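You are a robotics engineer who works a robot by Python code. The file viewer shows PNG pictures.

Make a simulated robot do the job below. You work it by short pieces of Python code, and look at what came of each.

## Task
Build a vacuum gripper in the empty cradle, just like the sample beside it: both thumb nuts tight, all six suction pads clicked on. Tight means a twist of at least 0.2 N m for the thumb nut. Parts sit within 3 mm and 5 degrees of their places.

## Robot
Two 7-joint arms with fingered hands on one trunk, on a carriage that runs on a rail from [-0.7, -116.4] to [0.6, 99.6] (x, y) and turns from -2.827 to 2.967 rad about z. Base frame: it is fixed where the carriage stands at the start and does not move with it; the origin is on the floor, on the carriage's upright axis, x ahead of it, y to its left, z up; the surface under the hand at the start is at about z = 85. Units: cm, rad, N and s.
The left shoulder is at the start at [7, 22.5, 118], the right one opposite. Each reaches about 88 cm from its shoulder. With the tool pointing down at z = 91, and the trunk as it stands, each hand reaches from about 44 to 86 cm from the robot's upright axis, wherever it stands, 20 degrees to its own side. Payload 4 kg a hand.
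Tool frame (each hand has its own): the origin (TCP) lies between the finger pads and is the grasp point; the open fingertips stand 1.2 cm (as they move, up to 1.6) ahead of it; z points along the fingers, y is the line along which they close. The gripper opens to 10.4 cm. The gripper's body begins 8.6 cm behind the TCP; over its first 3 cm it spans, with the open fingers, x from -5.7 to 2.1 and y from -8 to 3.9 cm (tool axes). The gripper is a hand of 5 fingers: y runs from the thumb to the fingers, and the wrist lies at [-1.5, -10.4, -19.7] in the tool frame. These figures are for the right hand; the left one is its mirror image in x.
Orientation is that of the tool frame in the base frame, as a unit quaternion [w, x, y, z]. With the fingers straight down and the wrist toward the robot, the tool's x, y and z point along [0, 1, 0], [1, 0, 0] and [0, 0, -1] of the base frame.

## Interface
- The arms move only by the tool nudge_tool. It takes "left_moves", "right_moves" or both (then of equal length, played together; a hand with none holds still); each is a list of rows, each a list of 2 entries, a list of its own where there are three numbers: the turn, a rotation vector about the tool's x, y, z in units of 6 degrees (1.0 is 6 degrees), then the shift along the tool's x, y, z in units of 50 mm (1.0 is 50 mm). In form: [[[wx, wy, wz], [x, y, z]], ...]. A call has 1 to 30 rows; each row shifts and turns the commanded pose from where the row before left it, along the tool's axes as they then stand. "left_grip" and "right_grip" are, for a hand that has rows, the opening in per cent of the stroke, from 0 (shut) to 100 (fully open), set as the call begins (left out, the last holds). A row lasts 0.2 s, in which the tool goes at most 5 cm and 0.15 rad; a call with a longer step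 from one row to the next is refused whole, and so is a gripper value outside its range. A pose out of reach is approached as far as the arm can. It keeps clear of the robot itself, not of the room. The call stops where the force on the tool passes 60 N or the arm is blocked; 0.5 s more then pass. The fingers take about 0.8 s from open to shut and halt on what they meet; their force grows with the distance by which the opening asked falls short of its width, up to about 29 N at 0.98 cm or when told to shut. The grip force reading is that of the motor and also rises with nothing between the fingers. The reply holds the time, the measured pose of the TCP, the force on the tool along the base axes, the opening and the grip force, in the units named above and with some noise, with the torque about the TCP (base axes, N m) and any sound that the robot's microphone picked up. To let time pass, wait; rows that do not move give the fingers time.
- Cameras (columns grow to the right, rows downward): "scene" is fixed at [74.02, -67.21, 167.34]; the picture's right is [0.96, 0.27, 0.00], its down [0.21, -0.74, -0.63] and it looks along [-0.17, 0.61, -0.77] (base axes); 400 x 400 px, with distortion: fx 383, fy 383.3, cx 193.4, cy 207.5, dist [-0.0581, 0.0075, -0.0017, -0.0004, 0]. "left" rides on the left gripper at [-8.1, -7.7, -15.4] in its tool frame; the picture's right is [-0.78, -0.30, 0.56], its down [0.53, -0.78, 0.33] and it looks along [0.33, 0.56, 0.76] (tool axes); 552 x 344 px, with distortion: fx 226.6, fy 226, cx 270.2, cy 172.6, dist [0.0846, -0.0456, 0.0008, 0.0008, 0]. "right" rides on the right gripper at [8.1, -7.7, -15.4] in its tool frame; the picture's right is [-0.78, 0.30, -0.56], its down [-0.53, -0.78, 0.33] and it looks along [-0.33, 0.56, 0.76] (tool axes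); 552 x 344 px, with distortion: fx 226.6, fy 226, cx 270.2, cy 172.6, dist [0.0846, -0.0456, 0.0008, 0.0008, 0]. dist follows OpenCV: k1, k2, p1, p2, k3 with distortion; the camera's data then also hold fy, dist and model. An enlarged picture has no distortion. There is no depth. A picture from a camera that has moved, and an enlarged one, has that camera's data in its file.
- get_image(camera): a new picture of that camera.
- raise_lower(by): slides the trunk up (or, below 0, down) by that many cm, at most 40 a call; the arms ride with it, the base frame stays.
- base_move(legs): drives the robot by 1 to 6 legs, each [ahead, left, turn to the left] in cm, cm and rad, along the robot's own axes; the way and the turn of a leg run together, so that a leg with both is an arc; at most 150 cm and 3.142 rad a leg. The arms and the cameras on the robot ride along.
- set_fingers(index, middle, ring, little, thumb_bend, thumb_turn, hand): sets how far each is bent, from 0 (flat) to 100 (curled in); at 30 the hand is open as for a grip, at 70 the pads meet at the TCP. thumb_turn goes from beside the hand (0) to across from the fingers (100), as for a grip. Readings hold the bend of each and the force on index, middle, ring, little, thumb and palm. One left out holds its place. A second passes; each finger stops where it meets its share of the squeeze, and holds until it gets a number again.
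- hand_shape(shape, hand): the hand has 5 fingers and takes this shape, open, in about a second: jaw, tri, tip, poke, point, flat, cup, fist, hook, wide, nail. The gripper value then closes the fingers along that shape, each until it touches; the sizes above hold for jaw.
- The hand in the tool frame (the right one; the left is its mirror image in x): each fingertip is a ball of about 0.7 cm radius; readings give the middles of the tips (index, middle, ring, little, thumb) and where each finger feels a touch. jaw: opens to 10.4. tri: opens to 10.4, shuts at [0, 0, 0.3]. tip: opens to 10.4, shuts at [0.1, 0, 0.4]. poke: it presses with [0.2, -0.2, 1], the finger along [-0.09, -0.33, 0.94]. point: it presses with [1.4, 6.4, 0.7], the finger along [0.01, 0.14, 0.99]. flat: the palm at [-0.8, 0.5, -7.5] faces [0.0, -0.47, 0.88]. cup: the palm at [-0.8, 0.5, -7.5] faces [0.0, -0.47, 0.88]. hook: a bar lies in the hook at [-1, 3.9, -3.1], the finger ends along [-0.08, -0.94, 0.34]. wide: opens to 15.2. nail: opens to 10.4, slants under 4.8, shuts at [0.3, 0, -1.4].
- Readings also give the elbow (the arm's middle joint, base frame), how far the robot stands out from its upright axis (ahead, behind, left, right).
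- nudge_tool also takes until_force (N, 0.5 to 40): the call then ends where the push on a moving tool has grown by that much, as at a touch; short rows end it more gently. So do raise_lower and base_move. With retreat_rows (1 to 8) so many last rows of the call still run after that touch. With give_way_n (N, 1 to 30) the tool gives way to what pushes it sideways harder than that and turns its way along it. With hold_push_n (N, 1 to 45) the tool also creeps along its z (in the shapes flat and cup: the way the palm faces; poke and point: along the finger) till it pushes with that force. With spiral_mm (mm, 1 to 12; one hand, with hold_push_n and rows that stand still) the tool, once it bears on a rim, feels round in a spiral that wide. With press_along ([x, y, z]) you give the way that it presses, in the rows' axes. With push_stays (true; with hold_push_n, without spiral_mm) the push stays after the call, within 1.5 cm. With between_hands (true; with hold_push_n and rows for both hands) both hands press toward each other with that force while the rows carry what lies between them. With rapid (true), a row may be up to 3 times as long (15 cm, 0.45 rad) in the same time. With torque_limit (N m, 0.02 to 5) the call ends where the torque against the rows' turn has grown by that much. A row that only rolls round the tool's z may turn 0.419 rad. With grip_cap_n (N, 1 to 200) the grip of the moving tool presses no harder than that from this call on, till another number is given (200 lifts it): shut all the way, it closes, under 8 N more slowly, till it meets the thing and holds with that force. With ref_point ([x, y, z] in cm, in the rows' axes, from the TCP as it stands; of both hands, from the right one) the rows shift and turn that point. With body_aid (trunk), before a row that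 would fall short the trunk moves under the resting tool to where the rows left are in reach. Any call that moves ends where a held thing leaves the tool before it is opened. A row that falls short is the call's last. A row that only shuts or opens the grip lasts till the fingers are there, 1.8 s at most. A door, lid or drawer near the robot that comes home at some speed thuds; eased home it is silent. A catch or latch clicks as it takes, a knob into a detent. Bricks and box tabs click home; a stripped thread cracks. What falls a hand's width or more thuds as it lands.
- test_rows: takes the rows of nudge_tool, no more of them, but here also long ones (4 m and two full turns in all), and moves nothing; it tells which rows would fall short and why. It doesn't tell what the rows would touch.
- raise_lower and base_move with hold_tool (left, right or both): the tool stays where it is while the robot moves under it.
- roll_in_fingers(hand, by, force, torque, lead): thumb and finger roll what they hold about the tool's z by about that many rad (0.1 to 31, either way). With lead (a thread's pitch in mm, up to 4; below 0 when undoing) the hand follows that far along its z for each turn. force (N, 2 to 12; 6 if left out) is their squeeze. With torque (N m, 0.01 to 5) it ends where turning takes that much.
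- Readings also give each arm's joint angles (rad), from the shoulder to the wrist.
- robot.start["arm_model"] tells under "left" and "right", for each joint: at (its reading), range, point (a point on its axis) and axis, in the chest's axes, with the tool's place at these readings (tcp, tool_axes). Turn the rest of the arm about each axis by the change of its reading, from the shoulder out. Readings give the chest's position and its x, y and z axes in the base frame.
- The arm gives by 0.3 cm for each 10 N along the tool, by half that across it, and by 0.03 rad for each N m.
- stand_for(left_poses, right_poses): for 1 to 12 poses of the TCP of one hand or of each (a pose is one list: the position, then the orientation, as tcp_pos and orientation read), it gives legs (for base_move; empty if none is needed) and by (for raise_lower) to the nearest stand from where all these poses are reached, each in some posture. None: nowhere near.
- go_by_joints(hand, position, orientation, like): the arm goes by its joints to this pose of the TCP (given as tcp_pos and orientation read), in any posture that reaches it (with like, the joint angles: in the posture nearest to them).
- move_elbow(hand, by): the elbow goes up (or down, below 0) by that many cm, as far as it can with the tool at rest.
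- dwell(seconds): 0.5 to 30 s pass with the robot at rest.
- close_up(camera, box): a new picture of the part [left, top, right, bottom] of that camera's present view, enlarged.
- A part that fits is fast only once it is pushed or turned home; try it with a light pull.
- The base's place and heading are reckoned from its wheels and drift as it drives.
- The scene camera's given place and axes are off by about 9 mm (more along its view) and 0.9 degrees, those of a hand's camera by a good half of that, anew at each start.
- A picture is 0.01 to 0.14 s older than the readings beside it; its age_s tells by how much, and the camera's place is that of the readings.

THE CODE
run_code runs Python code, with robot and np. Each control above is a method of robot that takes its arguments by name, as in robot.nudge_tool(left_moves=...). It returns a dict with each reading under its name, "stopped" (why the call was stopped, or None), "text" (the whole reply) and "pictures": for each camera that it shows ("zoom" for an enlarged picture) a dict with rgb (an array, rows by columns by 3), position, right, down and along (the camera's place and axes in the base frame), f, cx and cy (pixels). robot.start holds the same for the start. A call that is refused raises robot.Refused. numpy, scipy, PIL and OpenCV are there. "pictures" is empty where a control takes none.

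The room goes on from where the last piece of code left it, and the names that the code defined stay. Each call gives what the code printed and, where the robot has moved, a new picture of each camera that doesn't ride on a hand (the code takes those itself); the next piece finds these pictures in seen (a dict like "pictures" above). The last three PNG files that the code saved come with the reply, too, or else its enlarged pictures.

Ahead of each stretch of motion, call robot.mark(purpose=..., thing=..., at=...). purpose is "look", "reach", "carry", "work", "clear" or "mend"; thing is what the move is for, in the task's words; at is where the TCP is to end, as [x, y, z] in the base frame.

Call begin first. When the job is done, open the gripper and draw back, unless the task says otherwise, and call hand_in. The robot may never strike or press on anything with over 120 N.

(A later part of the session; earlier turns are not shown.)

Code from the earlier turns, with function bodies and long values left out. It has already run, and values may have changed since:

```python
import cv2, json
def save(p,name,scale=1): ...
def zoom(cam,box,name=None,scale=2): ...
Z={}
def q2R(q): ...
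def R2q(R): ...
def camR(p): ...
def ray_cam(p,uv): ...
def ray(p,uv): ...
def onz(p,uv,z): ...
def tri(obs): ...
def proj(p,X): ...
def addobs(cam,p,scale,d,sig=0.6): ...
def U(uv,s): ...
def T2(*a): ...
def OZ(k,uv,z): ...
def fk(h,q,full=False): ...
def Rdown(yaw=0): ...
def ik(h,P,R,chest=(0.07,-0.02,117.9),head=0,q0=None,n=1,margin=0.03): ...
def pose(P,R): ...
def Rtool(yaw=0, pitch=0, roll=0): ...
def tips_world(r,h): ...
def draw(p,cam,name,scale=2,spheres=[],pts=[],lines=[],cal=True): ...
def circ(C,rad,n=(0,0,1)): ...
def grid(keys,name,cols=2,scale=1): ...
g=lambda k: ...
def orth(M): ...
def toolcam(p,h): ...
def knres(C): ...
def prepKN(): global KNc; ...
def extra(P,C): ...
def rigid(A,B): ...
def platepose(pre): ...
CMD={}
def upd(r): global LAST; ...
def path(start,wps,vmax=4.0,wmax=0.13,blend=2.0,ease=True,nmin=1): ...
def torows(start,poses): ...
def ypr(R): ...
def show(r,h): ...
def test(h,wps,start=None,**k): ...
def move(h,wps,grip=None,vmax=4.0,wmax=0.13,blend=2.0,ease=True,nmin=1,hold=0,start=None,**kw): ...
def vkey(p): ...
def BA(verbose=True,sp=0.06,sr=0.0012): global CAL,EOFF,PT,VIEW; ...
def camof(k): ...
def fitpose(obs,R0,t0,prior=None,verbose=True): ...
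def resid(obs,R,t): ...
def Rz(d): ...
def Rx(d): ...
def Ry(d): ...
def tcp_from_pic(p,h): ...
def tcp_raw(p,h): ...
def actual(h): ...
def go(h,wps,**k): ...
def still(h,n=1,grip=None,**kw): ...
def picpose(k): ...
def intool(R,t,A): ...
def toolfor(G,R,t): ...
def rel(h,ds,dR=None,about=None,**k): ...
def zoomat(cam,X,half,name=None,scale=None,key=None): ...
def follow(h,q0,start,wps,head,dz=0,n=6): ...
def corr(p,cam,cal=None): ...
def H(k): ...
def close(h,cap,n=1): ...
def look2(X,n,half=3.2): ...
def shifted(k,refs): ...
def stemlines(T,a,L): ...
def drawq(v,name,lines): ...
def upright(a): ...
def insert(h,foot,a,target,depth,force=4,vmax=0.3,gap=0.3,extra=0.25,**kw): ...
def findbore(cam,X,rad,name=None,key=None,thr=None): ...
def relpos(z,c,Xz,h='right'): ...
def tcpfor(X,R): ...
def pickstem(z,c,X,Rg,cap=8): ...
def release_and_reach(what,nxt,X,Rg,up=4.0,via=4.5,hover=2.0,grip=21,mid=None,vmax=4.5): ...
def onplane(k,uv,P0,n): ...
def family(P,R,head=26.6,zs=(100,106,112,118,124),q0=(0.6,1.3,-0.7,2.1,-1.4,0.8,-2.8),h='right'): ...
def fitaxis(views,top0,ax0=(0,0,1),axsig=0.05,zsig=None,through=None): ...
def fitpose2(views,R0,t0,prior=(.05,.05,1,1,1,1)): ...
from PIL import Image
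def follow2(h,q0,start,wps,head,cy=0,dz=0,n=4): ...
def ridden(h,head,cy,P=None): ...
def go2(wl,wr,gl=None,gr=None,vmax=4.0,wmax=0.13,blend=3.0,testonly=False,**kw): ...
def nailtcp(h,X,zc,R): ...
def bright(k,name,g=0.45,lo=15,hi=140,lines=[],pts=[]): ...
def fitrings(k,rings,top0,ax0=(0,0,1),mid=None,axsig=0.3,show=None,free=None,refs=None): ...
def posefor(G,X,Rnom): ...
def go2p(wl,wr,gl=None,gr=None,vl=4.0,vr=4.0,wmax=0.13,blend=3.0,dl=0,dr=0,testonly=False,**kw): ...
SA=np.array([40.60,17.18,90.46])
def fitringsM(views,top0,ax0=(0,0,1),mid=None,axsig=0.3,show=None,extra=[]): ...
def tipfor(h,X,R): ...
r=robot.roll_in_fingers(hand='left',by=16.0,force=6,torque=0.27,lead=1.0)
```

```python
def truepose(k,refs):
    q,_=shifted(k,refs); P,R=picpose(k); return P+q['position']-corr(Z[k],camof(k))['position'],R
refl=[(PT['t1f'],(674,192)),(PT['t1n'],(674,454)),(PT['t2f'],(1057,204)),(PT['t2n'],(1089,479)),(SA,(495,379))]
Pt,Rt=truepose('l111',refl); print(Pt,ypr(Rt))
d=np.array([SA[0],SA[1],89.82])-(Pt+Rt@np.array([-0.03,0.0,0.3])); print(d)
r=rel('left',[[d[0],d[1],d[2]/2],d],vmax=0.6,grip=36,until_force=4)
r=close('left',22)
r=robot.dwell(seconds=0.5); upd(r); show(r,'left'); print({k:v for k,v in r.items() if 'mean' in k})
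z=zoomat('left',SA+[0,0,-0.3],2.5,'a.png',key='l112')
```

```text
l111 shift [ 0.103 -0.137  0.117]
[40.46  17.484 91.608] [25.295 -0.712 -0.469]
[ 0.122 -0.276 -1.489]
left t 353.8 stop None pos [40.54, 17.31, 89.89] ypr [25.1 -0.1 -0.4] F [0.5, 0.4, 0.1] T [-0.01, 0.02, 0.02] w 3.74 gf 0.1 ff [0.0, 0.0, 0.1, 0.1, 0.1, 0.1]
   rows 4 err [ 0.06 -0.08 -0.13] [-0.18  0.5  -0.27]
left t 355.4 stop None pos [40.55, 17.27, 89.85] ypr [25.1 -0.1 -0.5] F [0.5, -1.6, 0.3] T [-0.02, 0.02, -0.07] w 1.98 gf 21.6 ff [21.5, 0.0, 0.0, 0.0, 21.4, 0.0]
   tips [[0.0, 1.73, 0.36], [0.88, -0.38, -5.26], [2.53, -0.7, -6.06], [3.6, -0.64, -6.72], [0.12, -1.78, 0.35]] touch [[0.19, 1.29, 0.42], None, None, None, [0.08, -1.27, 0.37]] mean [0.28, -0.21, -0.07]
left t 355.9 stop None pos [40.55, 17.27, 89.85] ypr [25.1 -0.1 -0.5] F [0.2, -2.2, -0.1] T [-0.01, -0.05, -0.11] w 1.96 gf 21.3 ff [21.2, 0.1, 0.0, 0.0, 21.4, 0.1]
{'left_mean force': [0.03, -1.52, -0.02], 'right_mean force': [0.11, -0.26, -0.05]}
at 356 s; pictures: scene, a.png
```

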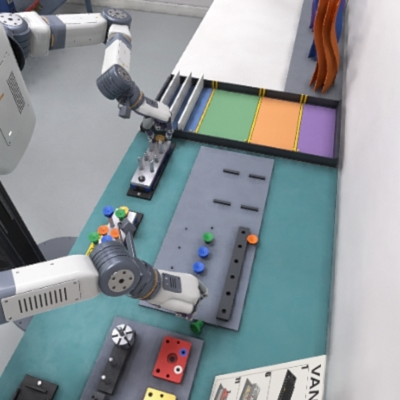

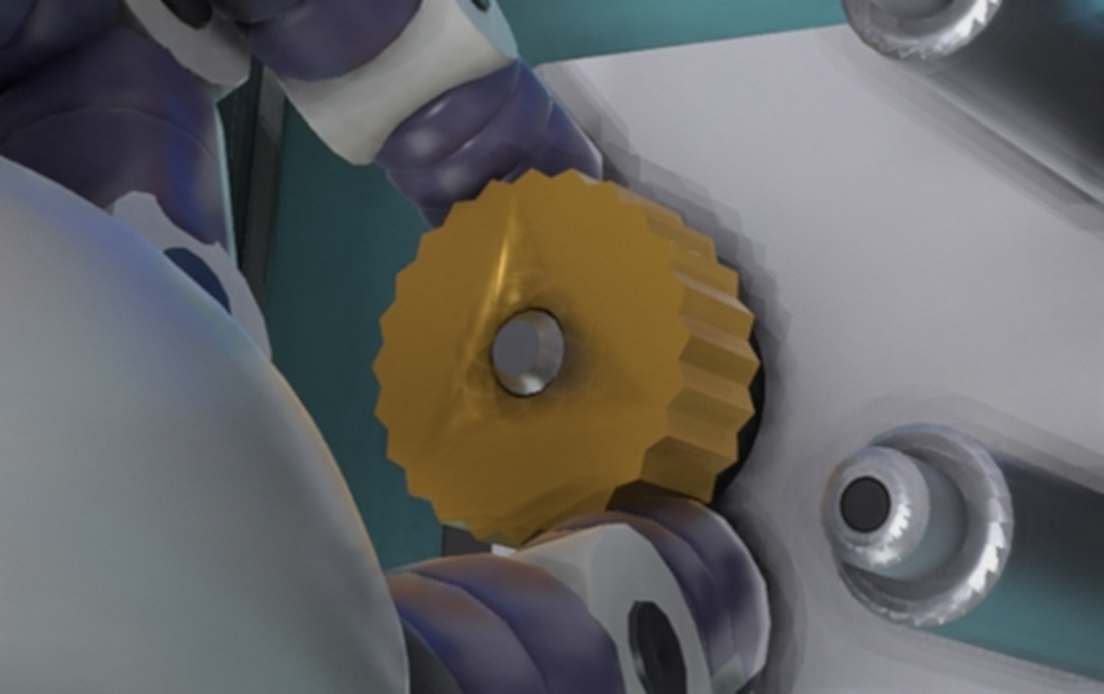

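```python
def twist(h,deg,limit,step=1.2):
    n=int(round(deg/step)); r=robot.nudge_tool(**{h+'_moves':[[[0,0,step/6],[0,0,0]]]*n},torque_limit=limit); upd(r); show(r,h); CMD[h]=None
    print('  touch',r.get(h+'_touch'),'tips',r[h+'_fingertips'][0],r[h+'_fingertips'][4]); print(r['text'][r['text'].find('chest axes'):]); return r
r=twist('left',30,0.37)
ts=[robot.get_image(camera='left') for i in range(1)]
print([k for k in ts[0].keys()][:12])
z=zoomat('left',SA+[0,0,-0.3],2.5,'a.png',key='l113')
```

```text
left t 362.5 stop None pos [40.61, 16.94, 89.97] ypr [-4.9 -0.7 -0.1] F [-0.9, -7.3, 0.3] T [-0.03, -0.04, 0.12] w 2.0 gf 21.7 ff [18.9, 0.1, 0.0, 0.1, 20.3, 0.0]
  touch [[-0.31, 1.33, 0.43], None, None, None, [-0.02, -1.15, 0.33]] tips [-0.3, 1.5, 0.35] [-0.24, -1.72, 0.34]
chest axes: [[0.9699, 0.2435, 0.0002], [-0.2435, 0.9699, 0.0009], [0.0001, -0.0009, 1.0]]
['stopped', 'text', 'taken', 'pictures']
at 362 s; pictures: scene, a.png
```

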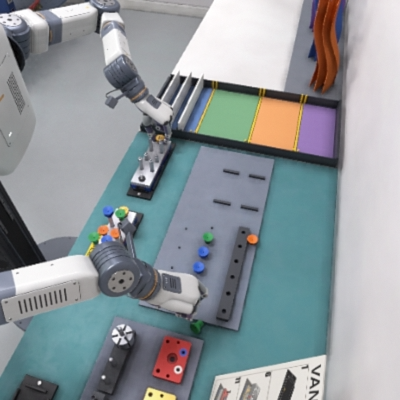

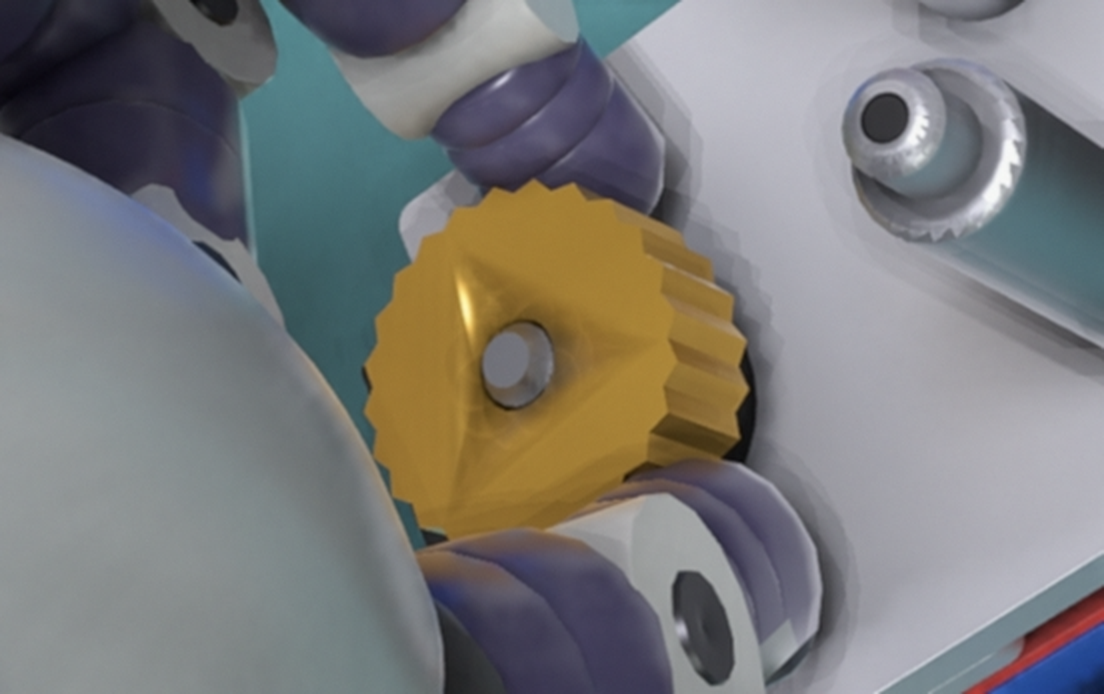

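```python
for k,uv,vert,tips in [('l112',(528,352),(513,190),[[0.0,1.73,0.36],[0.12,-1.78,0.35]]),('l113',(518,364),(458,245),[[-0.3,1.5,0.35],[-0.24,-1.72,0.34]])]:
    P,R=picpose(k); zt=P[2]+0.2; C=OZ(k,uv,zt); V=OZ(k,vert,zt); c=R.T@(C-P)
    print(k,'tcp',P,'nut in tool',c,'triangle az %.1f'%np.degrees(np.arctan2(*(V-C)[1::-1])))
    for t in tips:
        d=R@(np.array(t)-c); print('   ball az %.1f dist %.2f'%(np.degrees(np.arctan2(d[1],d[0])),np.hypot(d[0],d[1])))
print(LAST['left_bend'])
```

```text
l112 tcp [40.584 17.341 89.938] nut in tool [ 0.091  0.138 -0.2  ] triangle az 9.9
   ball az 21.6 dist 1.60
   ball az -155.7 dist 1.92
l113 tcp [40.511 17.102 89.956] nut in tool [ 0.423  0.171 -0.199] triangle az 3.6
   ball az -33.3 dist 1.52
   ball az -165.5 dist 2.00
[63.0, 100.0, 100.0, 100.0, 62.0, 100.0]
at 362 s; pictures: none, as the robot has not moved
```

```python
def avg(h,n=4):
    T=[];F=[];tc=[];tp=[];ff=[]
    for i in range(n):
        r=robot.dwell(seconds=0.5); upd(r); T.append(r[h+'_ft_torque']); F.append(r[h+'_mean force']); tp.append(r[h+'_fingertips']); ff.append(r[h+'_finger forces'])
        t=r.get(h+'_touch') or [None]*5; tc.append([x if x else [np.nan]*3 for x in t])
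    print('Tz',[t[2] for t in T],'mean T',np.mean(T,0).round(3),'F',np.mean(F,0).round(2),'ff',np.mean(ff,0).round(1))
    print(' tips',np.mean(tp,0)[[0,1,4]].round(2).tolist(),'touch',np.mean(tc,0)[[0,1,4]].round(2).tolist())
    return np.mean(T,0),np.mean(F,0)
avg('left',4)
z=zoomat('scene',SA+[0,0,-0.3],4,'a.png',key='s56')
```

```text
Tz [0.13, 0.0, -0.05, -0.02] mean T [-0.035 -0.028  0.015] F [ 0.69 -7.47 -0.12] ff [21.2  0.1  0.   0.  20.1  0. ]
 tips [[-0.05, 1.54, 0.35], [0.88, -0.34, -5.92], [-0.17, -1.75, 0.32]] touch [[0.02, 1.29, 0.36], [nan, nan, nan], [0.01, -1.17, 0.28]]
at 365 s; pictures: scene, a.png
```

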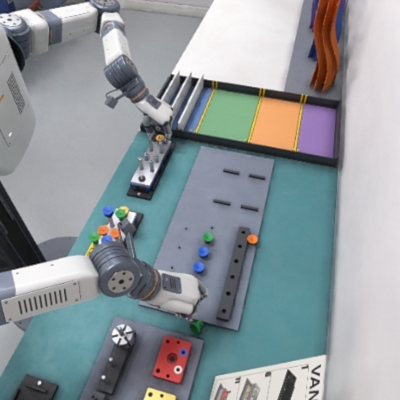

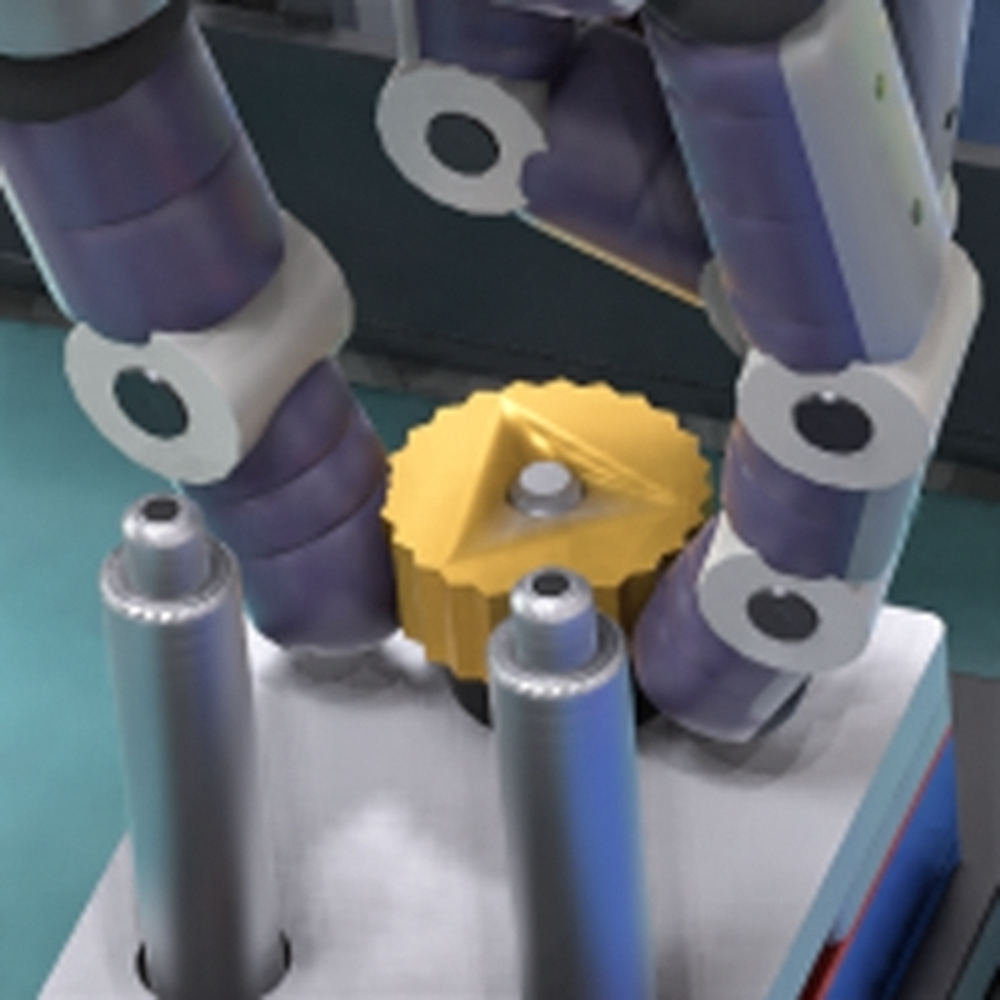

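```python
r=robot.nudge_tool(left_moves=[[[0,0,3/6],[0.025/5,0,0]]]*10,left_grip=0,grip_cap_n=27,torque_limit=0.28); upd(r); show(r,'left'); CMD['left']=None
print('  touch',r.get('left_touch'),'tips',r['left_fingertips'][0],r['left_fingertips'][4]); print(r['text'][r['text'].find('chest axes'):])
z=zoomat('scene',SA+[0,0,-0.3],4,'a.png',key='s57'); z=zoomat('left',SA+[0,0,-0.3],2.5,'b.png',key='l114')
```

```text
left t 367.8 stop None pos [40.4, 16.45, 90.08] ypr [-35.6  -0.7  -0.2] F [-3.8, -18.9, -0.1] T [-0.13, -0.02, -0.02] w 1.53 gf 27.1 ff [25.3, 0.0, 0.0, 0.0, 13.0, 0.1]
  touch [[-0.08, 0.61, 0.21], None, None, None, [-0.37, -0.04, 0.0]] tips [-0.25, 0.91, 0.23] [-0.91, 0.33, -0.51]
chest axes: [[0.97, 0.2433, 0.0008], [-0.2433, 0.97, 0.003], [-0.0001, -0.0031, 1.0]]
at 368 s; pictures: scene, a.png, b.png
```

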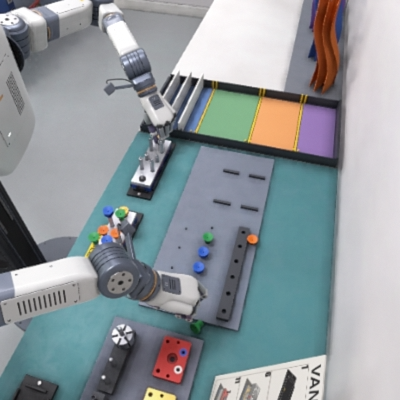

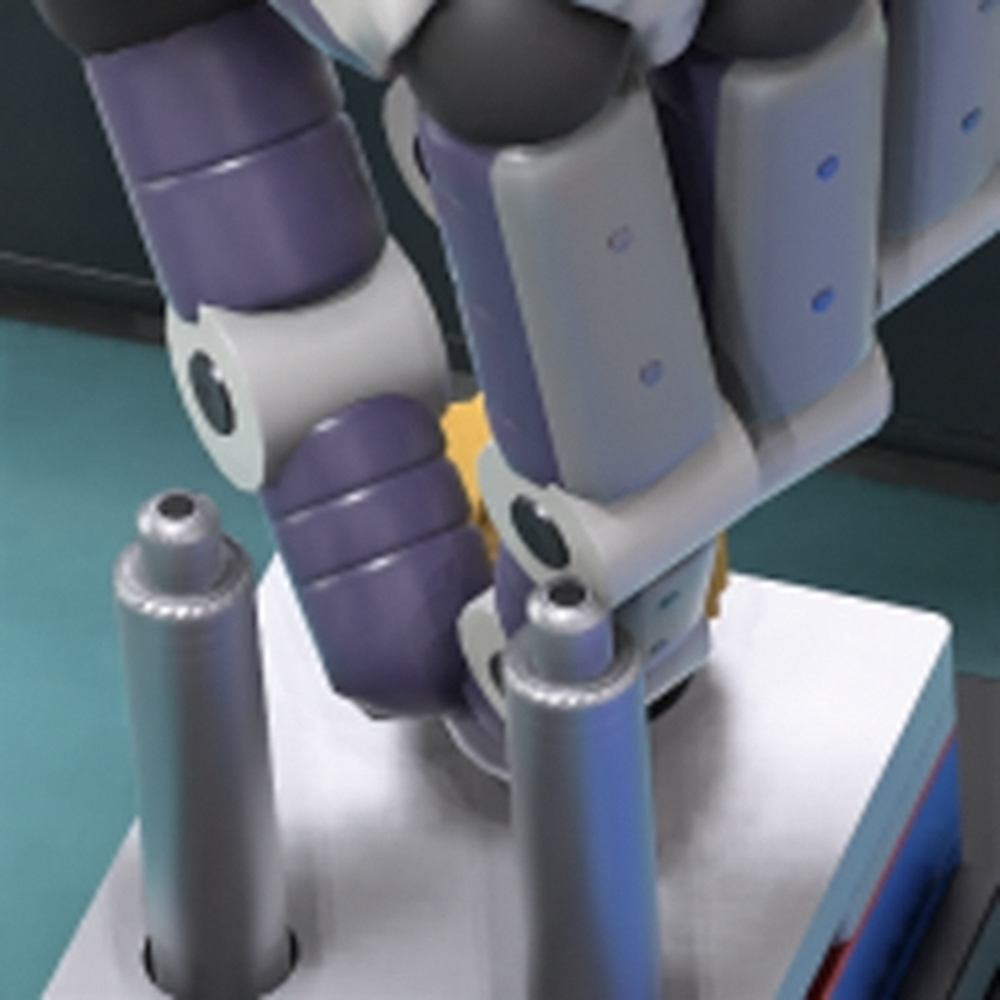

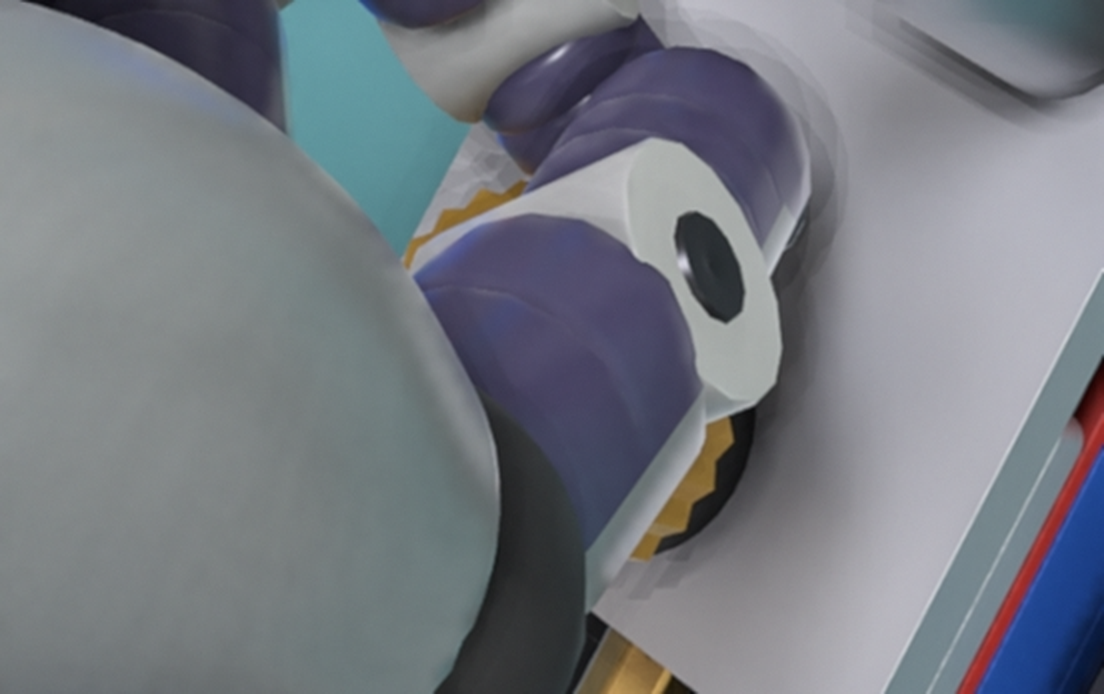

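```python
robot.mark(purpose="mend",thing="thumb nut",at=[40.6,17.4,90.1])
r=still('left',1,grip=42,grip_cap_n=8)
z=zoomat('scene',SA+[0,0,-0.3],4,'a.png',key='s58'); z=zoomat('left',SA+[0,0,-0.3],2.5,'b.png',key='l115')
z=zoomat('scene',np.array([40.6,9,89]),11,'c.png',key='s59')
```

```text
left t 370.8 stop None pos [40.5, 16.07, 90.14] ypr [-36.1  -1.4  -0.5] F [0.5, 0.0, -0.8] T [0.03, -0.05, -0.01] w 4.66 gf 0.1 ff [0.0, 0.1, 0.0, 0.0, 0.0, 0.0]
   tips [[-0.03, 3.04, 0.38], [0.77, -0.45, -4.66], [2.5, -0.64, -5.55], [3.62, -0.83, -6.22], [-0.01, -2.98, 0.38]] touch None mean [0.08, 0.19, 0.2]
at 371 s; pictures: scene, a.png, b.png, c.png
```

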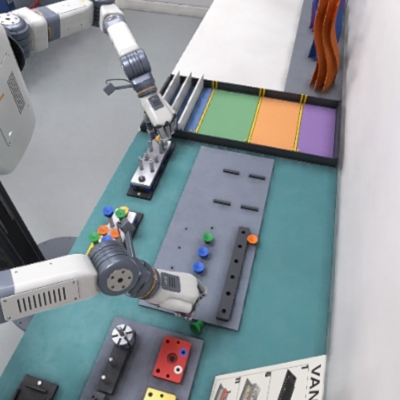

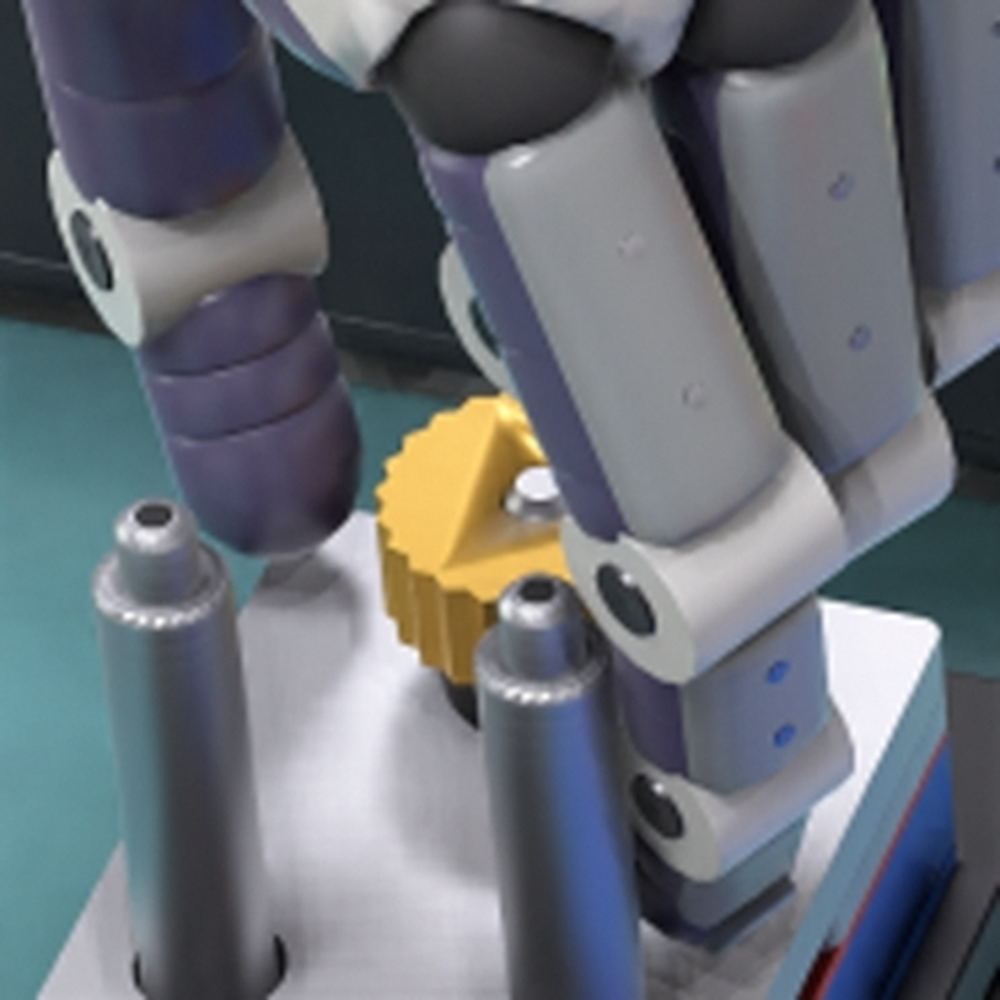

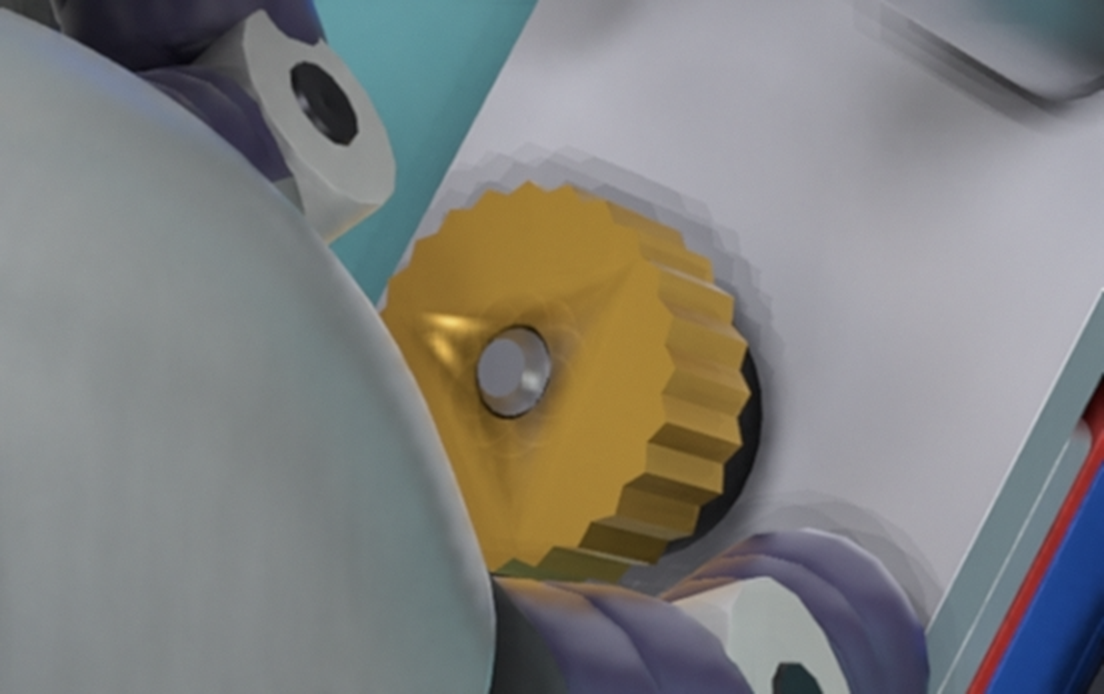

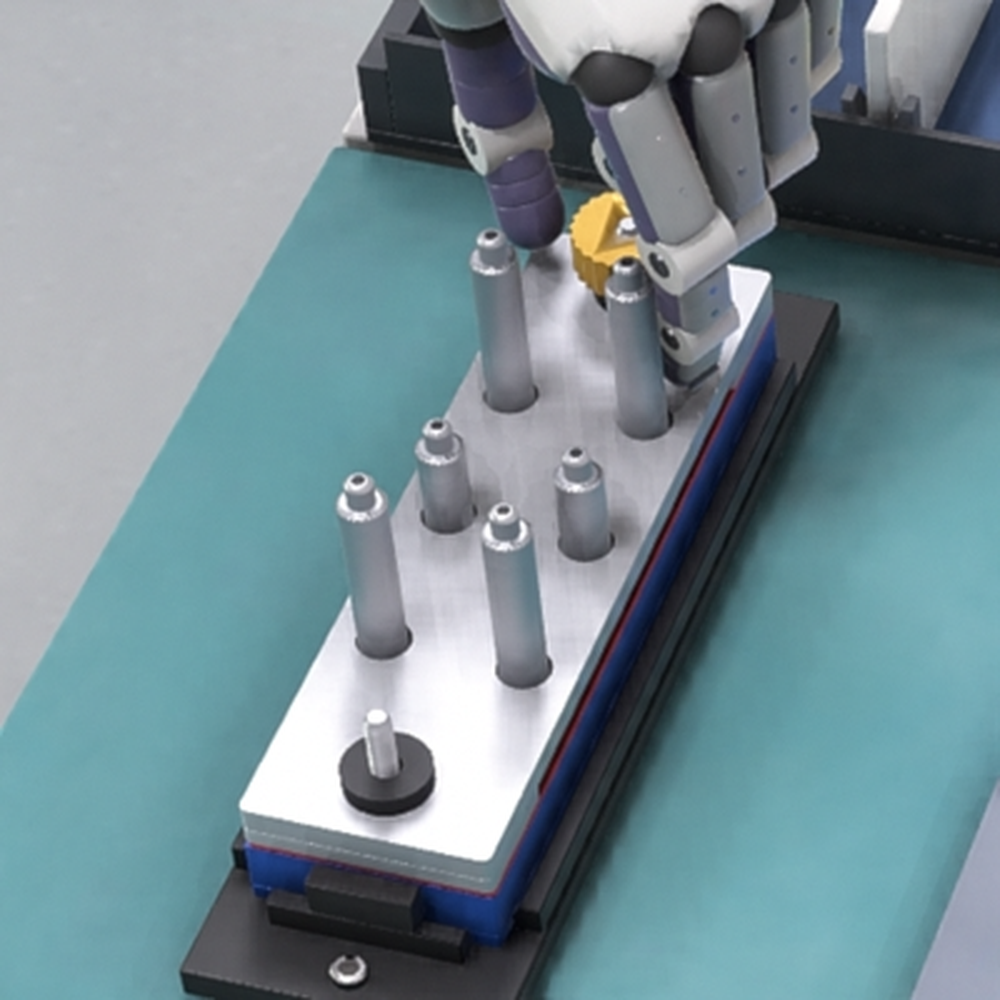

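```python
def topview(k,uv,ztop,half=1.6,n=340):
    q=corr(Z[k],camof(k)); sc=2.5 if k[0]=='s' else 2; C=onz(q,U(uv,sc),ztop)
    g=np.linspace(-half,half,n); X=np.stack(list(np.meshgrid(C[0]+g,C[1]-g))+[np.full((n,n),ztop)],-1).reshape(-1,3)
    m=proj(q,X).reshape(n,n,2).astype(np.float32); im=cv2.remap(np.asarray(Z[k]['rgb']).astype(np.uint8),m[...,0],m[...,1],cv2.INTER_CUBIC)
    im=np.ascontiguousarray(im)
    for a_ in range(0,360,15):
        u=np.array([np.cos(np.radians(a_)),-np.sin(np.radians(a_))]); cv2.line(im,tuple((n/2+u*n/2*1.42/half).astype(int)),tuple((n/2+u*n/2*1.6/half).astype(int)),(255,0,255) if a_%90 else (255,0,0),1,cv2.LINE_AA)
    return im
ims=[topview('l111',(498,381),90.22),topview('l112',(528,353),90.15),topview('l113',(518,365),90.15),topview('l115',(514,371),90.2),topview('s55',(513,562),90.22),topview('s56',(548,490),90.22)]
grid(ims,'a.png',cols=3)
```

```text
at 371 s; pictures: a.png
```

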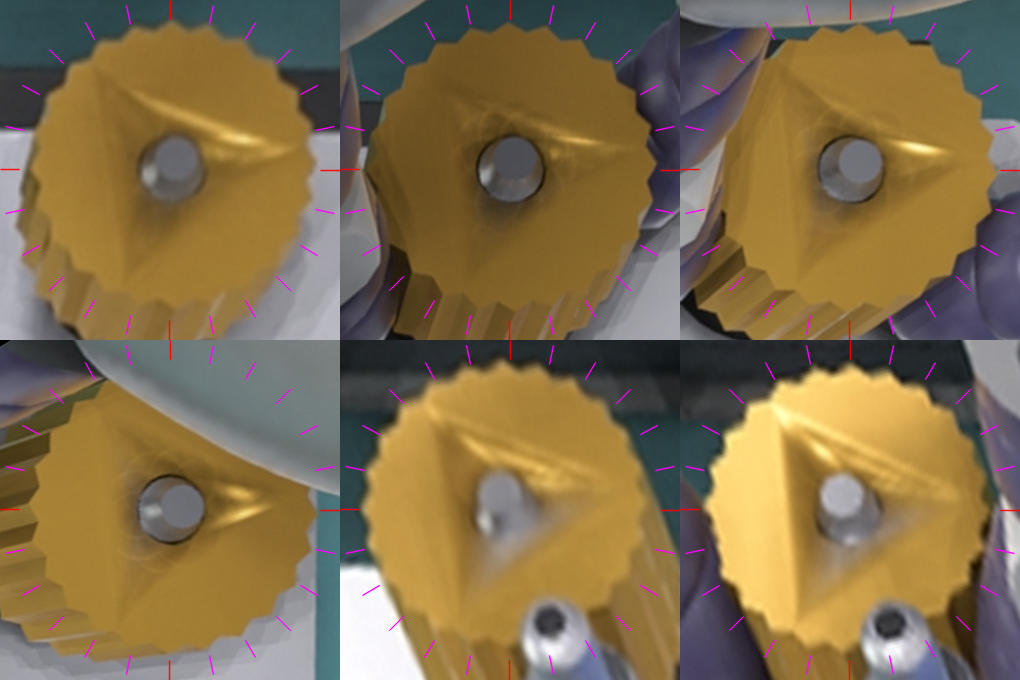

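```python
AL=actual('left'); R22=Rtool(22); C=np.array([40.66,17.42,0])
w=[(np.array([40.6,17.0,91.2]),Rtool(-28)),(np.array([C[0],C[1],92.6]),R22)]
print(test('left',w+[(np.array([C[0],C[1],90.0]),R22),(np.array([C[0],C[1],90.0]),Rtool(-20))]))
r=go('left',w,vmax=2.0,blend=1.0,until_force=4)
r=robot.hand_shape(shape='tri',hand='left'); upd(r); show(r,'left'); print(r['left_fingertips'])
z=zoomat('left',SA+[0,-1.5,0.3],5.0,'a.png',key='l116')
```

```text
every row is in reach
left fingertips at the last pose, as now bent (base frame): [[43.6, 18.0, 89.4], [40.7, 19.8, 94.6], [40.9, 21.4, 95.5], [41.2, 22.5, 96.2], [37.9, 19.9, 89.6]]
left t 373.4 stop None pos [40.73, 18.76, 92.45] ypr [23.5 -0.   1.2] F [0.4, -0.3, 0.1] T [-0.02, -0.01, -0.02] w 4.42 gf 0.1 ff [0.0, 0.0, 0.0, 0.0, 0.1, 0.0]
   rows 10 err [ 0.07  1.34 -0.15] [1.15 0.47 1.51]
left t 374.2 stop None pos [40.72, 18.78, 92.44] ypr [23.3 -0.   1.2] F [-0.6, -0.2, -0.3] T [-0.03, 0.0, 0.01] w 9.27 gf 0.0 ff [0.1, 0.0, 0.0, 0.0, 0.0, 0.0]
[[-0.91, 5.88, 0.33], [0.88, 5.48, 0.45], [2.5, -0.64, -5.55], [3.62, -0.83, -6.22], [-0.08, -5.95, 0.16]]
at 375 s; pictures: scene, a.png
```

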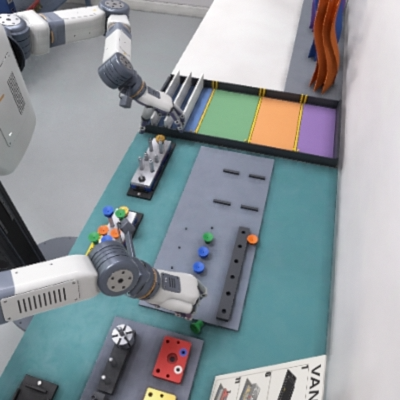

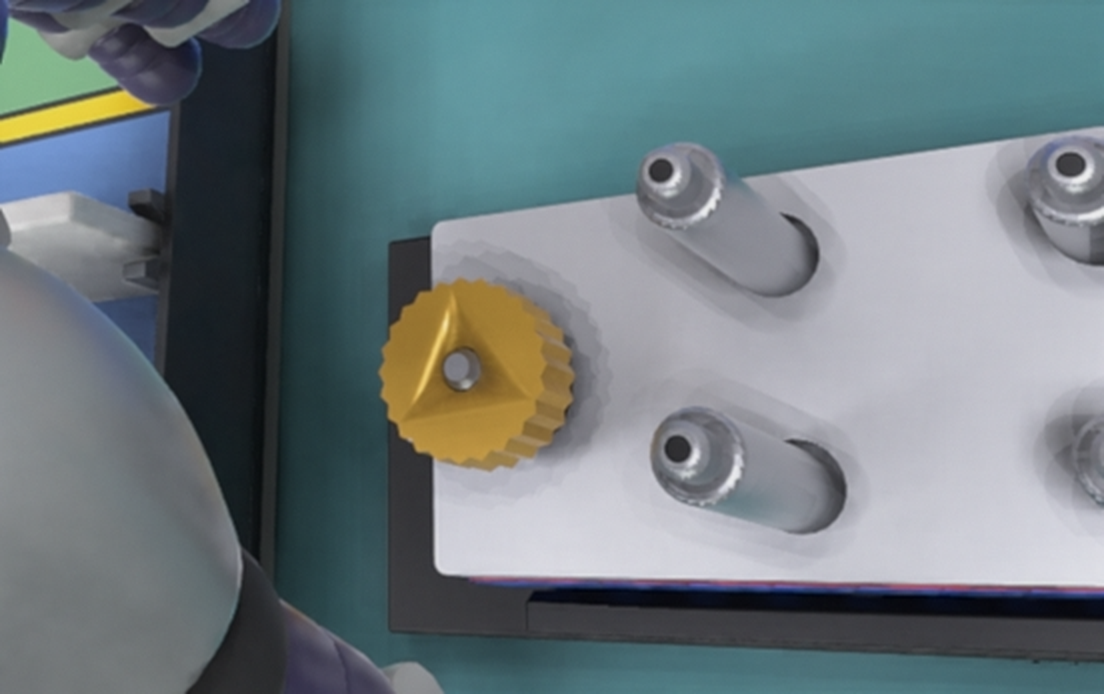

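```python
refl=[(PT['t1f'],(661,171)),(PT['t1n'],(677,449)),(PT['t2f'],(1071,164)),(SA,(459,368))]
Pt,Rt=truepose('l116',refl); print(Pt,ypr(Rt))
AL=actual('left'); R22=Rtool(22); tgt=np.array([SA[0],SA[1],89.82])-R22@np.array([0.0,0.1,0.35]); tgt=tgt+AL[0]-Pt; print(tgt)
r=go('left',[(tgt+[0,0,1.8],R22),(tgt+[0,0,1.5],R22)],vmax=0.8,grip=38,until_force=4,hold=1)
print(r['left_fingertips'])
z=zoomat('left',SA+[0,-1.5,0.3],5.0,'a.png',key='l117')
```

```text
l116 shift [ 0.069 -0.216 -0.013]
[40.734 18.555 92.607] [23.281  0.012  1.46 ]
[40.455 17.36  90.128]
left t 379.8 stop None pos [40.6, 17.41, 91.42] ypr [22.3  0.2 -0.1] F [0.4, 0.1, -0.1] T [-0.02, -0.01, -0.01] w 3.96 gf 0.1 ff [0.1, 0.0, 0.0, 0.0, 0.0, 0.1]
   rows 5 err [ 0.14  0.05 -0.21] [-0.19  0.13  0.33]
[[-0.92, 2.51, 0.39], [0.89, 2.56, 0.37], [2.5, -0.64, -5.55], [3.62, -0.83, -6.22], [-0.04, -2.69, 0.35]]
at 380 s; pictures: scene, a.png
```

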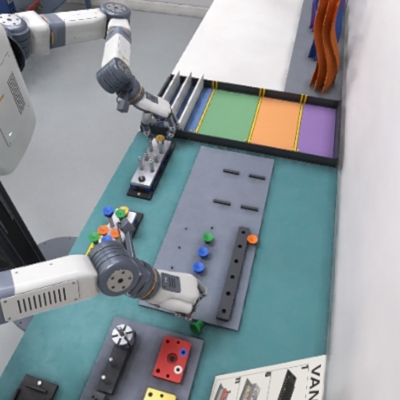

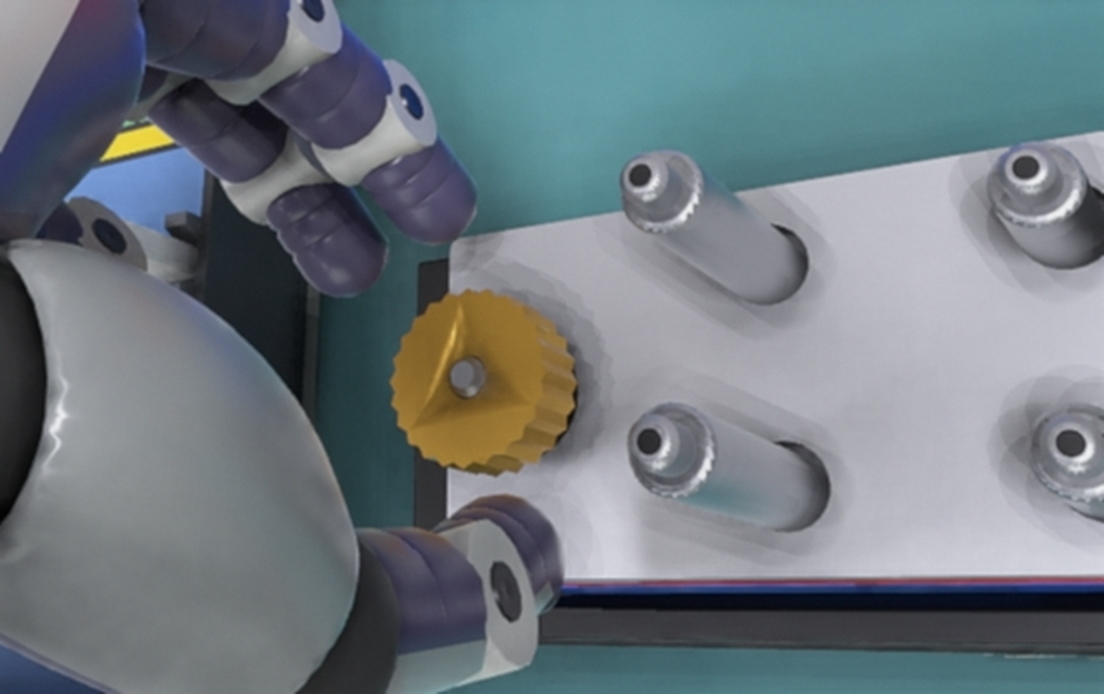

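```python
refl=[(PT['t1f'],(640,176)),(PT['t1n'],(649,441)),(PT['t2f'],(1025,167)),(PT['t2n'],(1071,443)),(SA,(465,376))]
Pt,Rt=truepose('l117',refl); d=np.array([SA[0],SA[1],89.82])-(Pt+Rt@np.array([0.0,0.1,0.35])); print(Pt,d)
r=rel('left',[d],vmax=0.6,until_force=4)
r=close('left',26)
T0,F0=avg('left',3)
z=zoomat('left',SA+[0,0,-0.3],2.5,'a.png',key='l118')
```

```text
l117 shift [ 0.088 -0.29   0.082]
[40.533 17.175 91.525] [-0.024 -0.031 -1.355]
left t 381.0 stop None pos [40.48, 17.33, 90.1] ypr [22.4  0.2 -0.1] F [1.1, 0.2, -0.2] T [0.02, 0.0, 0.01] w 3.99 gf 0.0 ff [0.1, 0.0, 0.0, 0.1, 0.1, 0.1]
   rows 4 err [ 0.01 -0.09  0.02] [ 0.07 -0.04  0.13]
left t 382.4 stop None pos [40.5, 17.28, 90.1] ypr [22.3  0.2 -0.1] F [-0.3, -0.4, -0.7] T [0.01, 0.01, -0.02] w 1.98 gf 21.0 ff [9.9, 8.7, 0.0, 0.0, 17.9, 0.0]
   tips [[-0.95, 1.6, 0.42], [0.89, 1.51, 0.39], [2.5, -0.74, -5.8], [3.64, -0.8, -6.45], [0.05, -1.85, 0.17]] touch [[-0.61, 1.21, 0.41], [0.74, 1.1, 0.33], None, None, [0.02, -1.35, 0.21]] mean [0.39, 0.0, 0.09]
Tz [-0.04, -0.01, -0.04] mean T [-0.013 -0.04  -0.03 ] F [-0.05 -0.77 -0.07] ff [12.  10.8  0.   0.  21.8  0. ]
 tips [[-0.98, 1.49, 0.4], [0.94, 1.47, 0.37], [0.01, -1.79, 0.3]] touch [[-0.7, 1.22, 0.4], [0.72, 1.09, 0.36], [0.07, -1.32, 0.27]]
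at 384 s; pictures: scene, a.png
```

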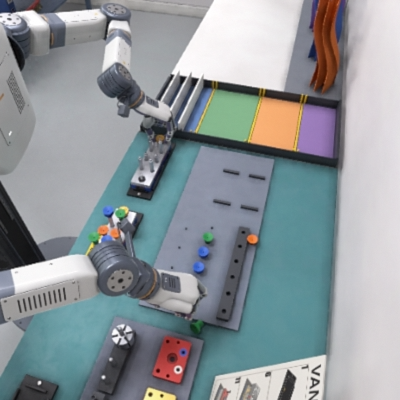

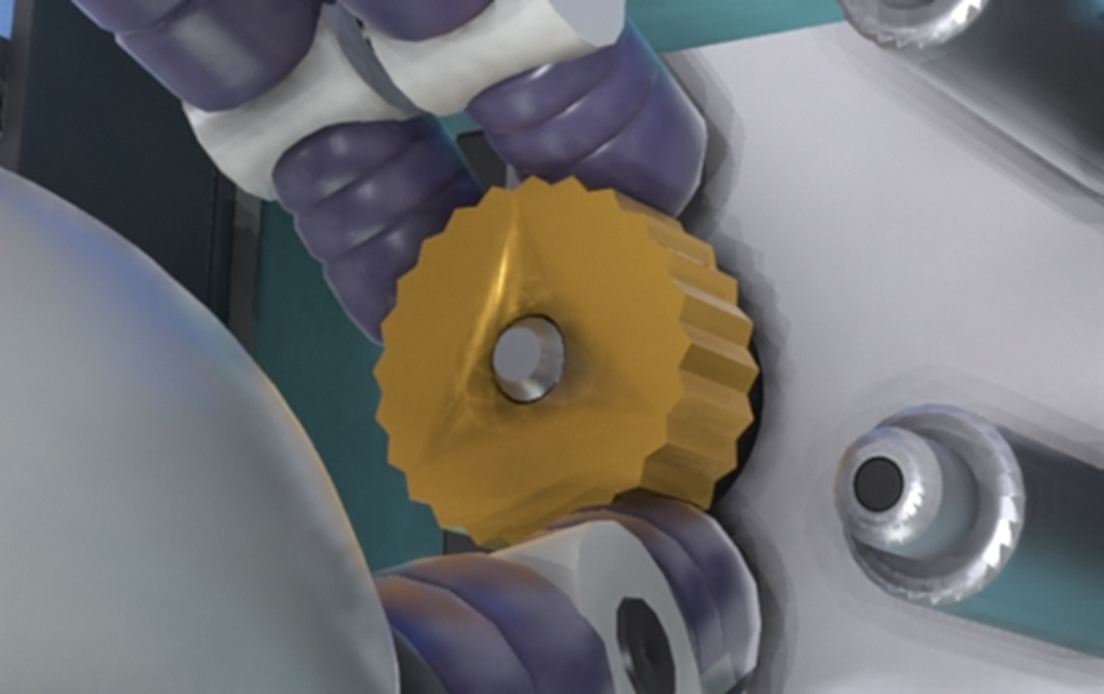

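```python
robot.mark(purpose="work",thing="thumb nut",at=[40.5,17.3,90.1])
r=twist('left',20,0.31,step=2.0)
z=zoomat('left',SA+[0,0,-0.3],2.5,'a.png',key='l119')
```

```text
left t 386.3 stop None pos [40.71, 17.49, 90.2] ypr [ 2.3 -0.2 -0.3] F [1.6, 3.4, 0.6] T [-0.01, -0.05, 0.22] w 1.65 gf 26.2 ff [14.0, 14.5, 0.1, 0.0, 24.3, 0.0]
  touch [[-0.68, 1.16, 0.4], [0.72, 1.03, 0.25], None, None, [-0.43, -1.32, 0.23]] tips [-0.81, 1.6, 0.39] [-0.38, -1.67, 0.18]
chest axes: [[0.9699, 0.2436, -0.0004], [-0.2436, 0.9699, -0.0005], [0.0003, 0.0006, 1.0]]
at 386 s; pictures: scene, a.png
```

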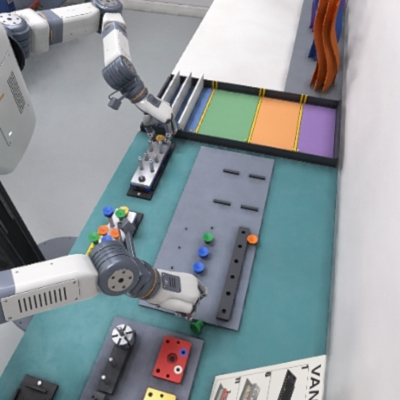

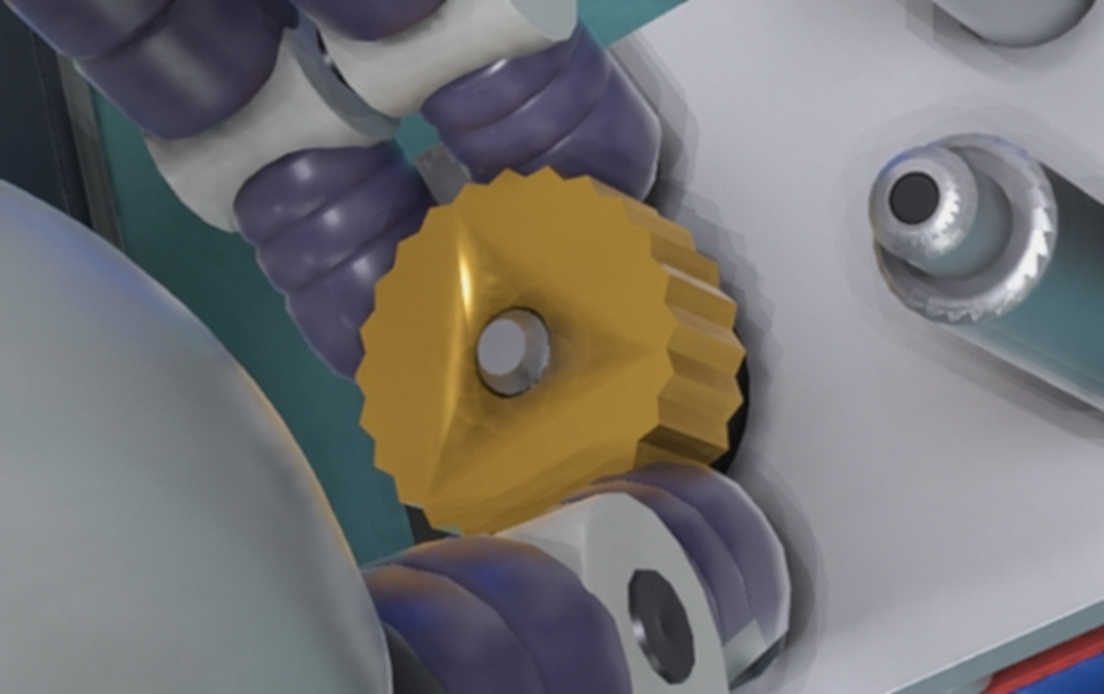

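```python
r=twist('left',12,0.10,step=2.0)
T1,F1=avg('left',2)
z=zoomat('left',SA+[0,0,-0.3],2.5,key='l120')
grid([topview('l118',(529,359),90.2),topview('l119',(513,353),90.2),np.asarray(Image.fromarray(np.asarray(z['rgb']).astype(np.uint8)).resize((546,340)))],'b.png',cols=3)
save(z,'a.png',2)
```

```text
left t 388.1 stop stopped in row 5 (left hand): the torque grew by the amount asked; the commanded pose is now the measured one pos [40.63, 17.51, 90.05] ypr [-4.5 -0.2 -0.1] F [-1.4, 0.8, 1.2] T [0.0, -0.02, 0.34] w 1.65 gf 25.9 ff [12.9, 16.9, 0.0, 0.0, 27.6, 0.0]
  touch [[-0.72, 1.16, 0.48], [0.71, 1.04, 0.36], None, None, [-0.19, -1.35, 0.18]] tips [-0.81, 1.6, 0.39] [-0.2, -1.72, 0.2]
chest axes: [[0.9699, 0.2435, 0.0001], [-0.2435, 0.9699, 0.0002], [-0.0001, -0.0002, 1.0]]
stopped in row 5 (left hand): the torque grew by the amount asked; the commanded pose is now the measured one
Tz [0.03, 0.06] mean T [-0.045 -0.025  0.045] F [4.83 0.52 2.78] ff [11.   2.8  0.   0.  15.4  0. ]
 tips [[-0.78, 0.86, 0.36], [0.82, 0.92, 0.18], [1.12, -0.18, -0.3]] touch [[-0.6, 0.59, 0.36], [nan, nan, nan], [0.76, -0.18, -0.01]]
at 389 s; pictures: scene, b.png, a.png
```

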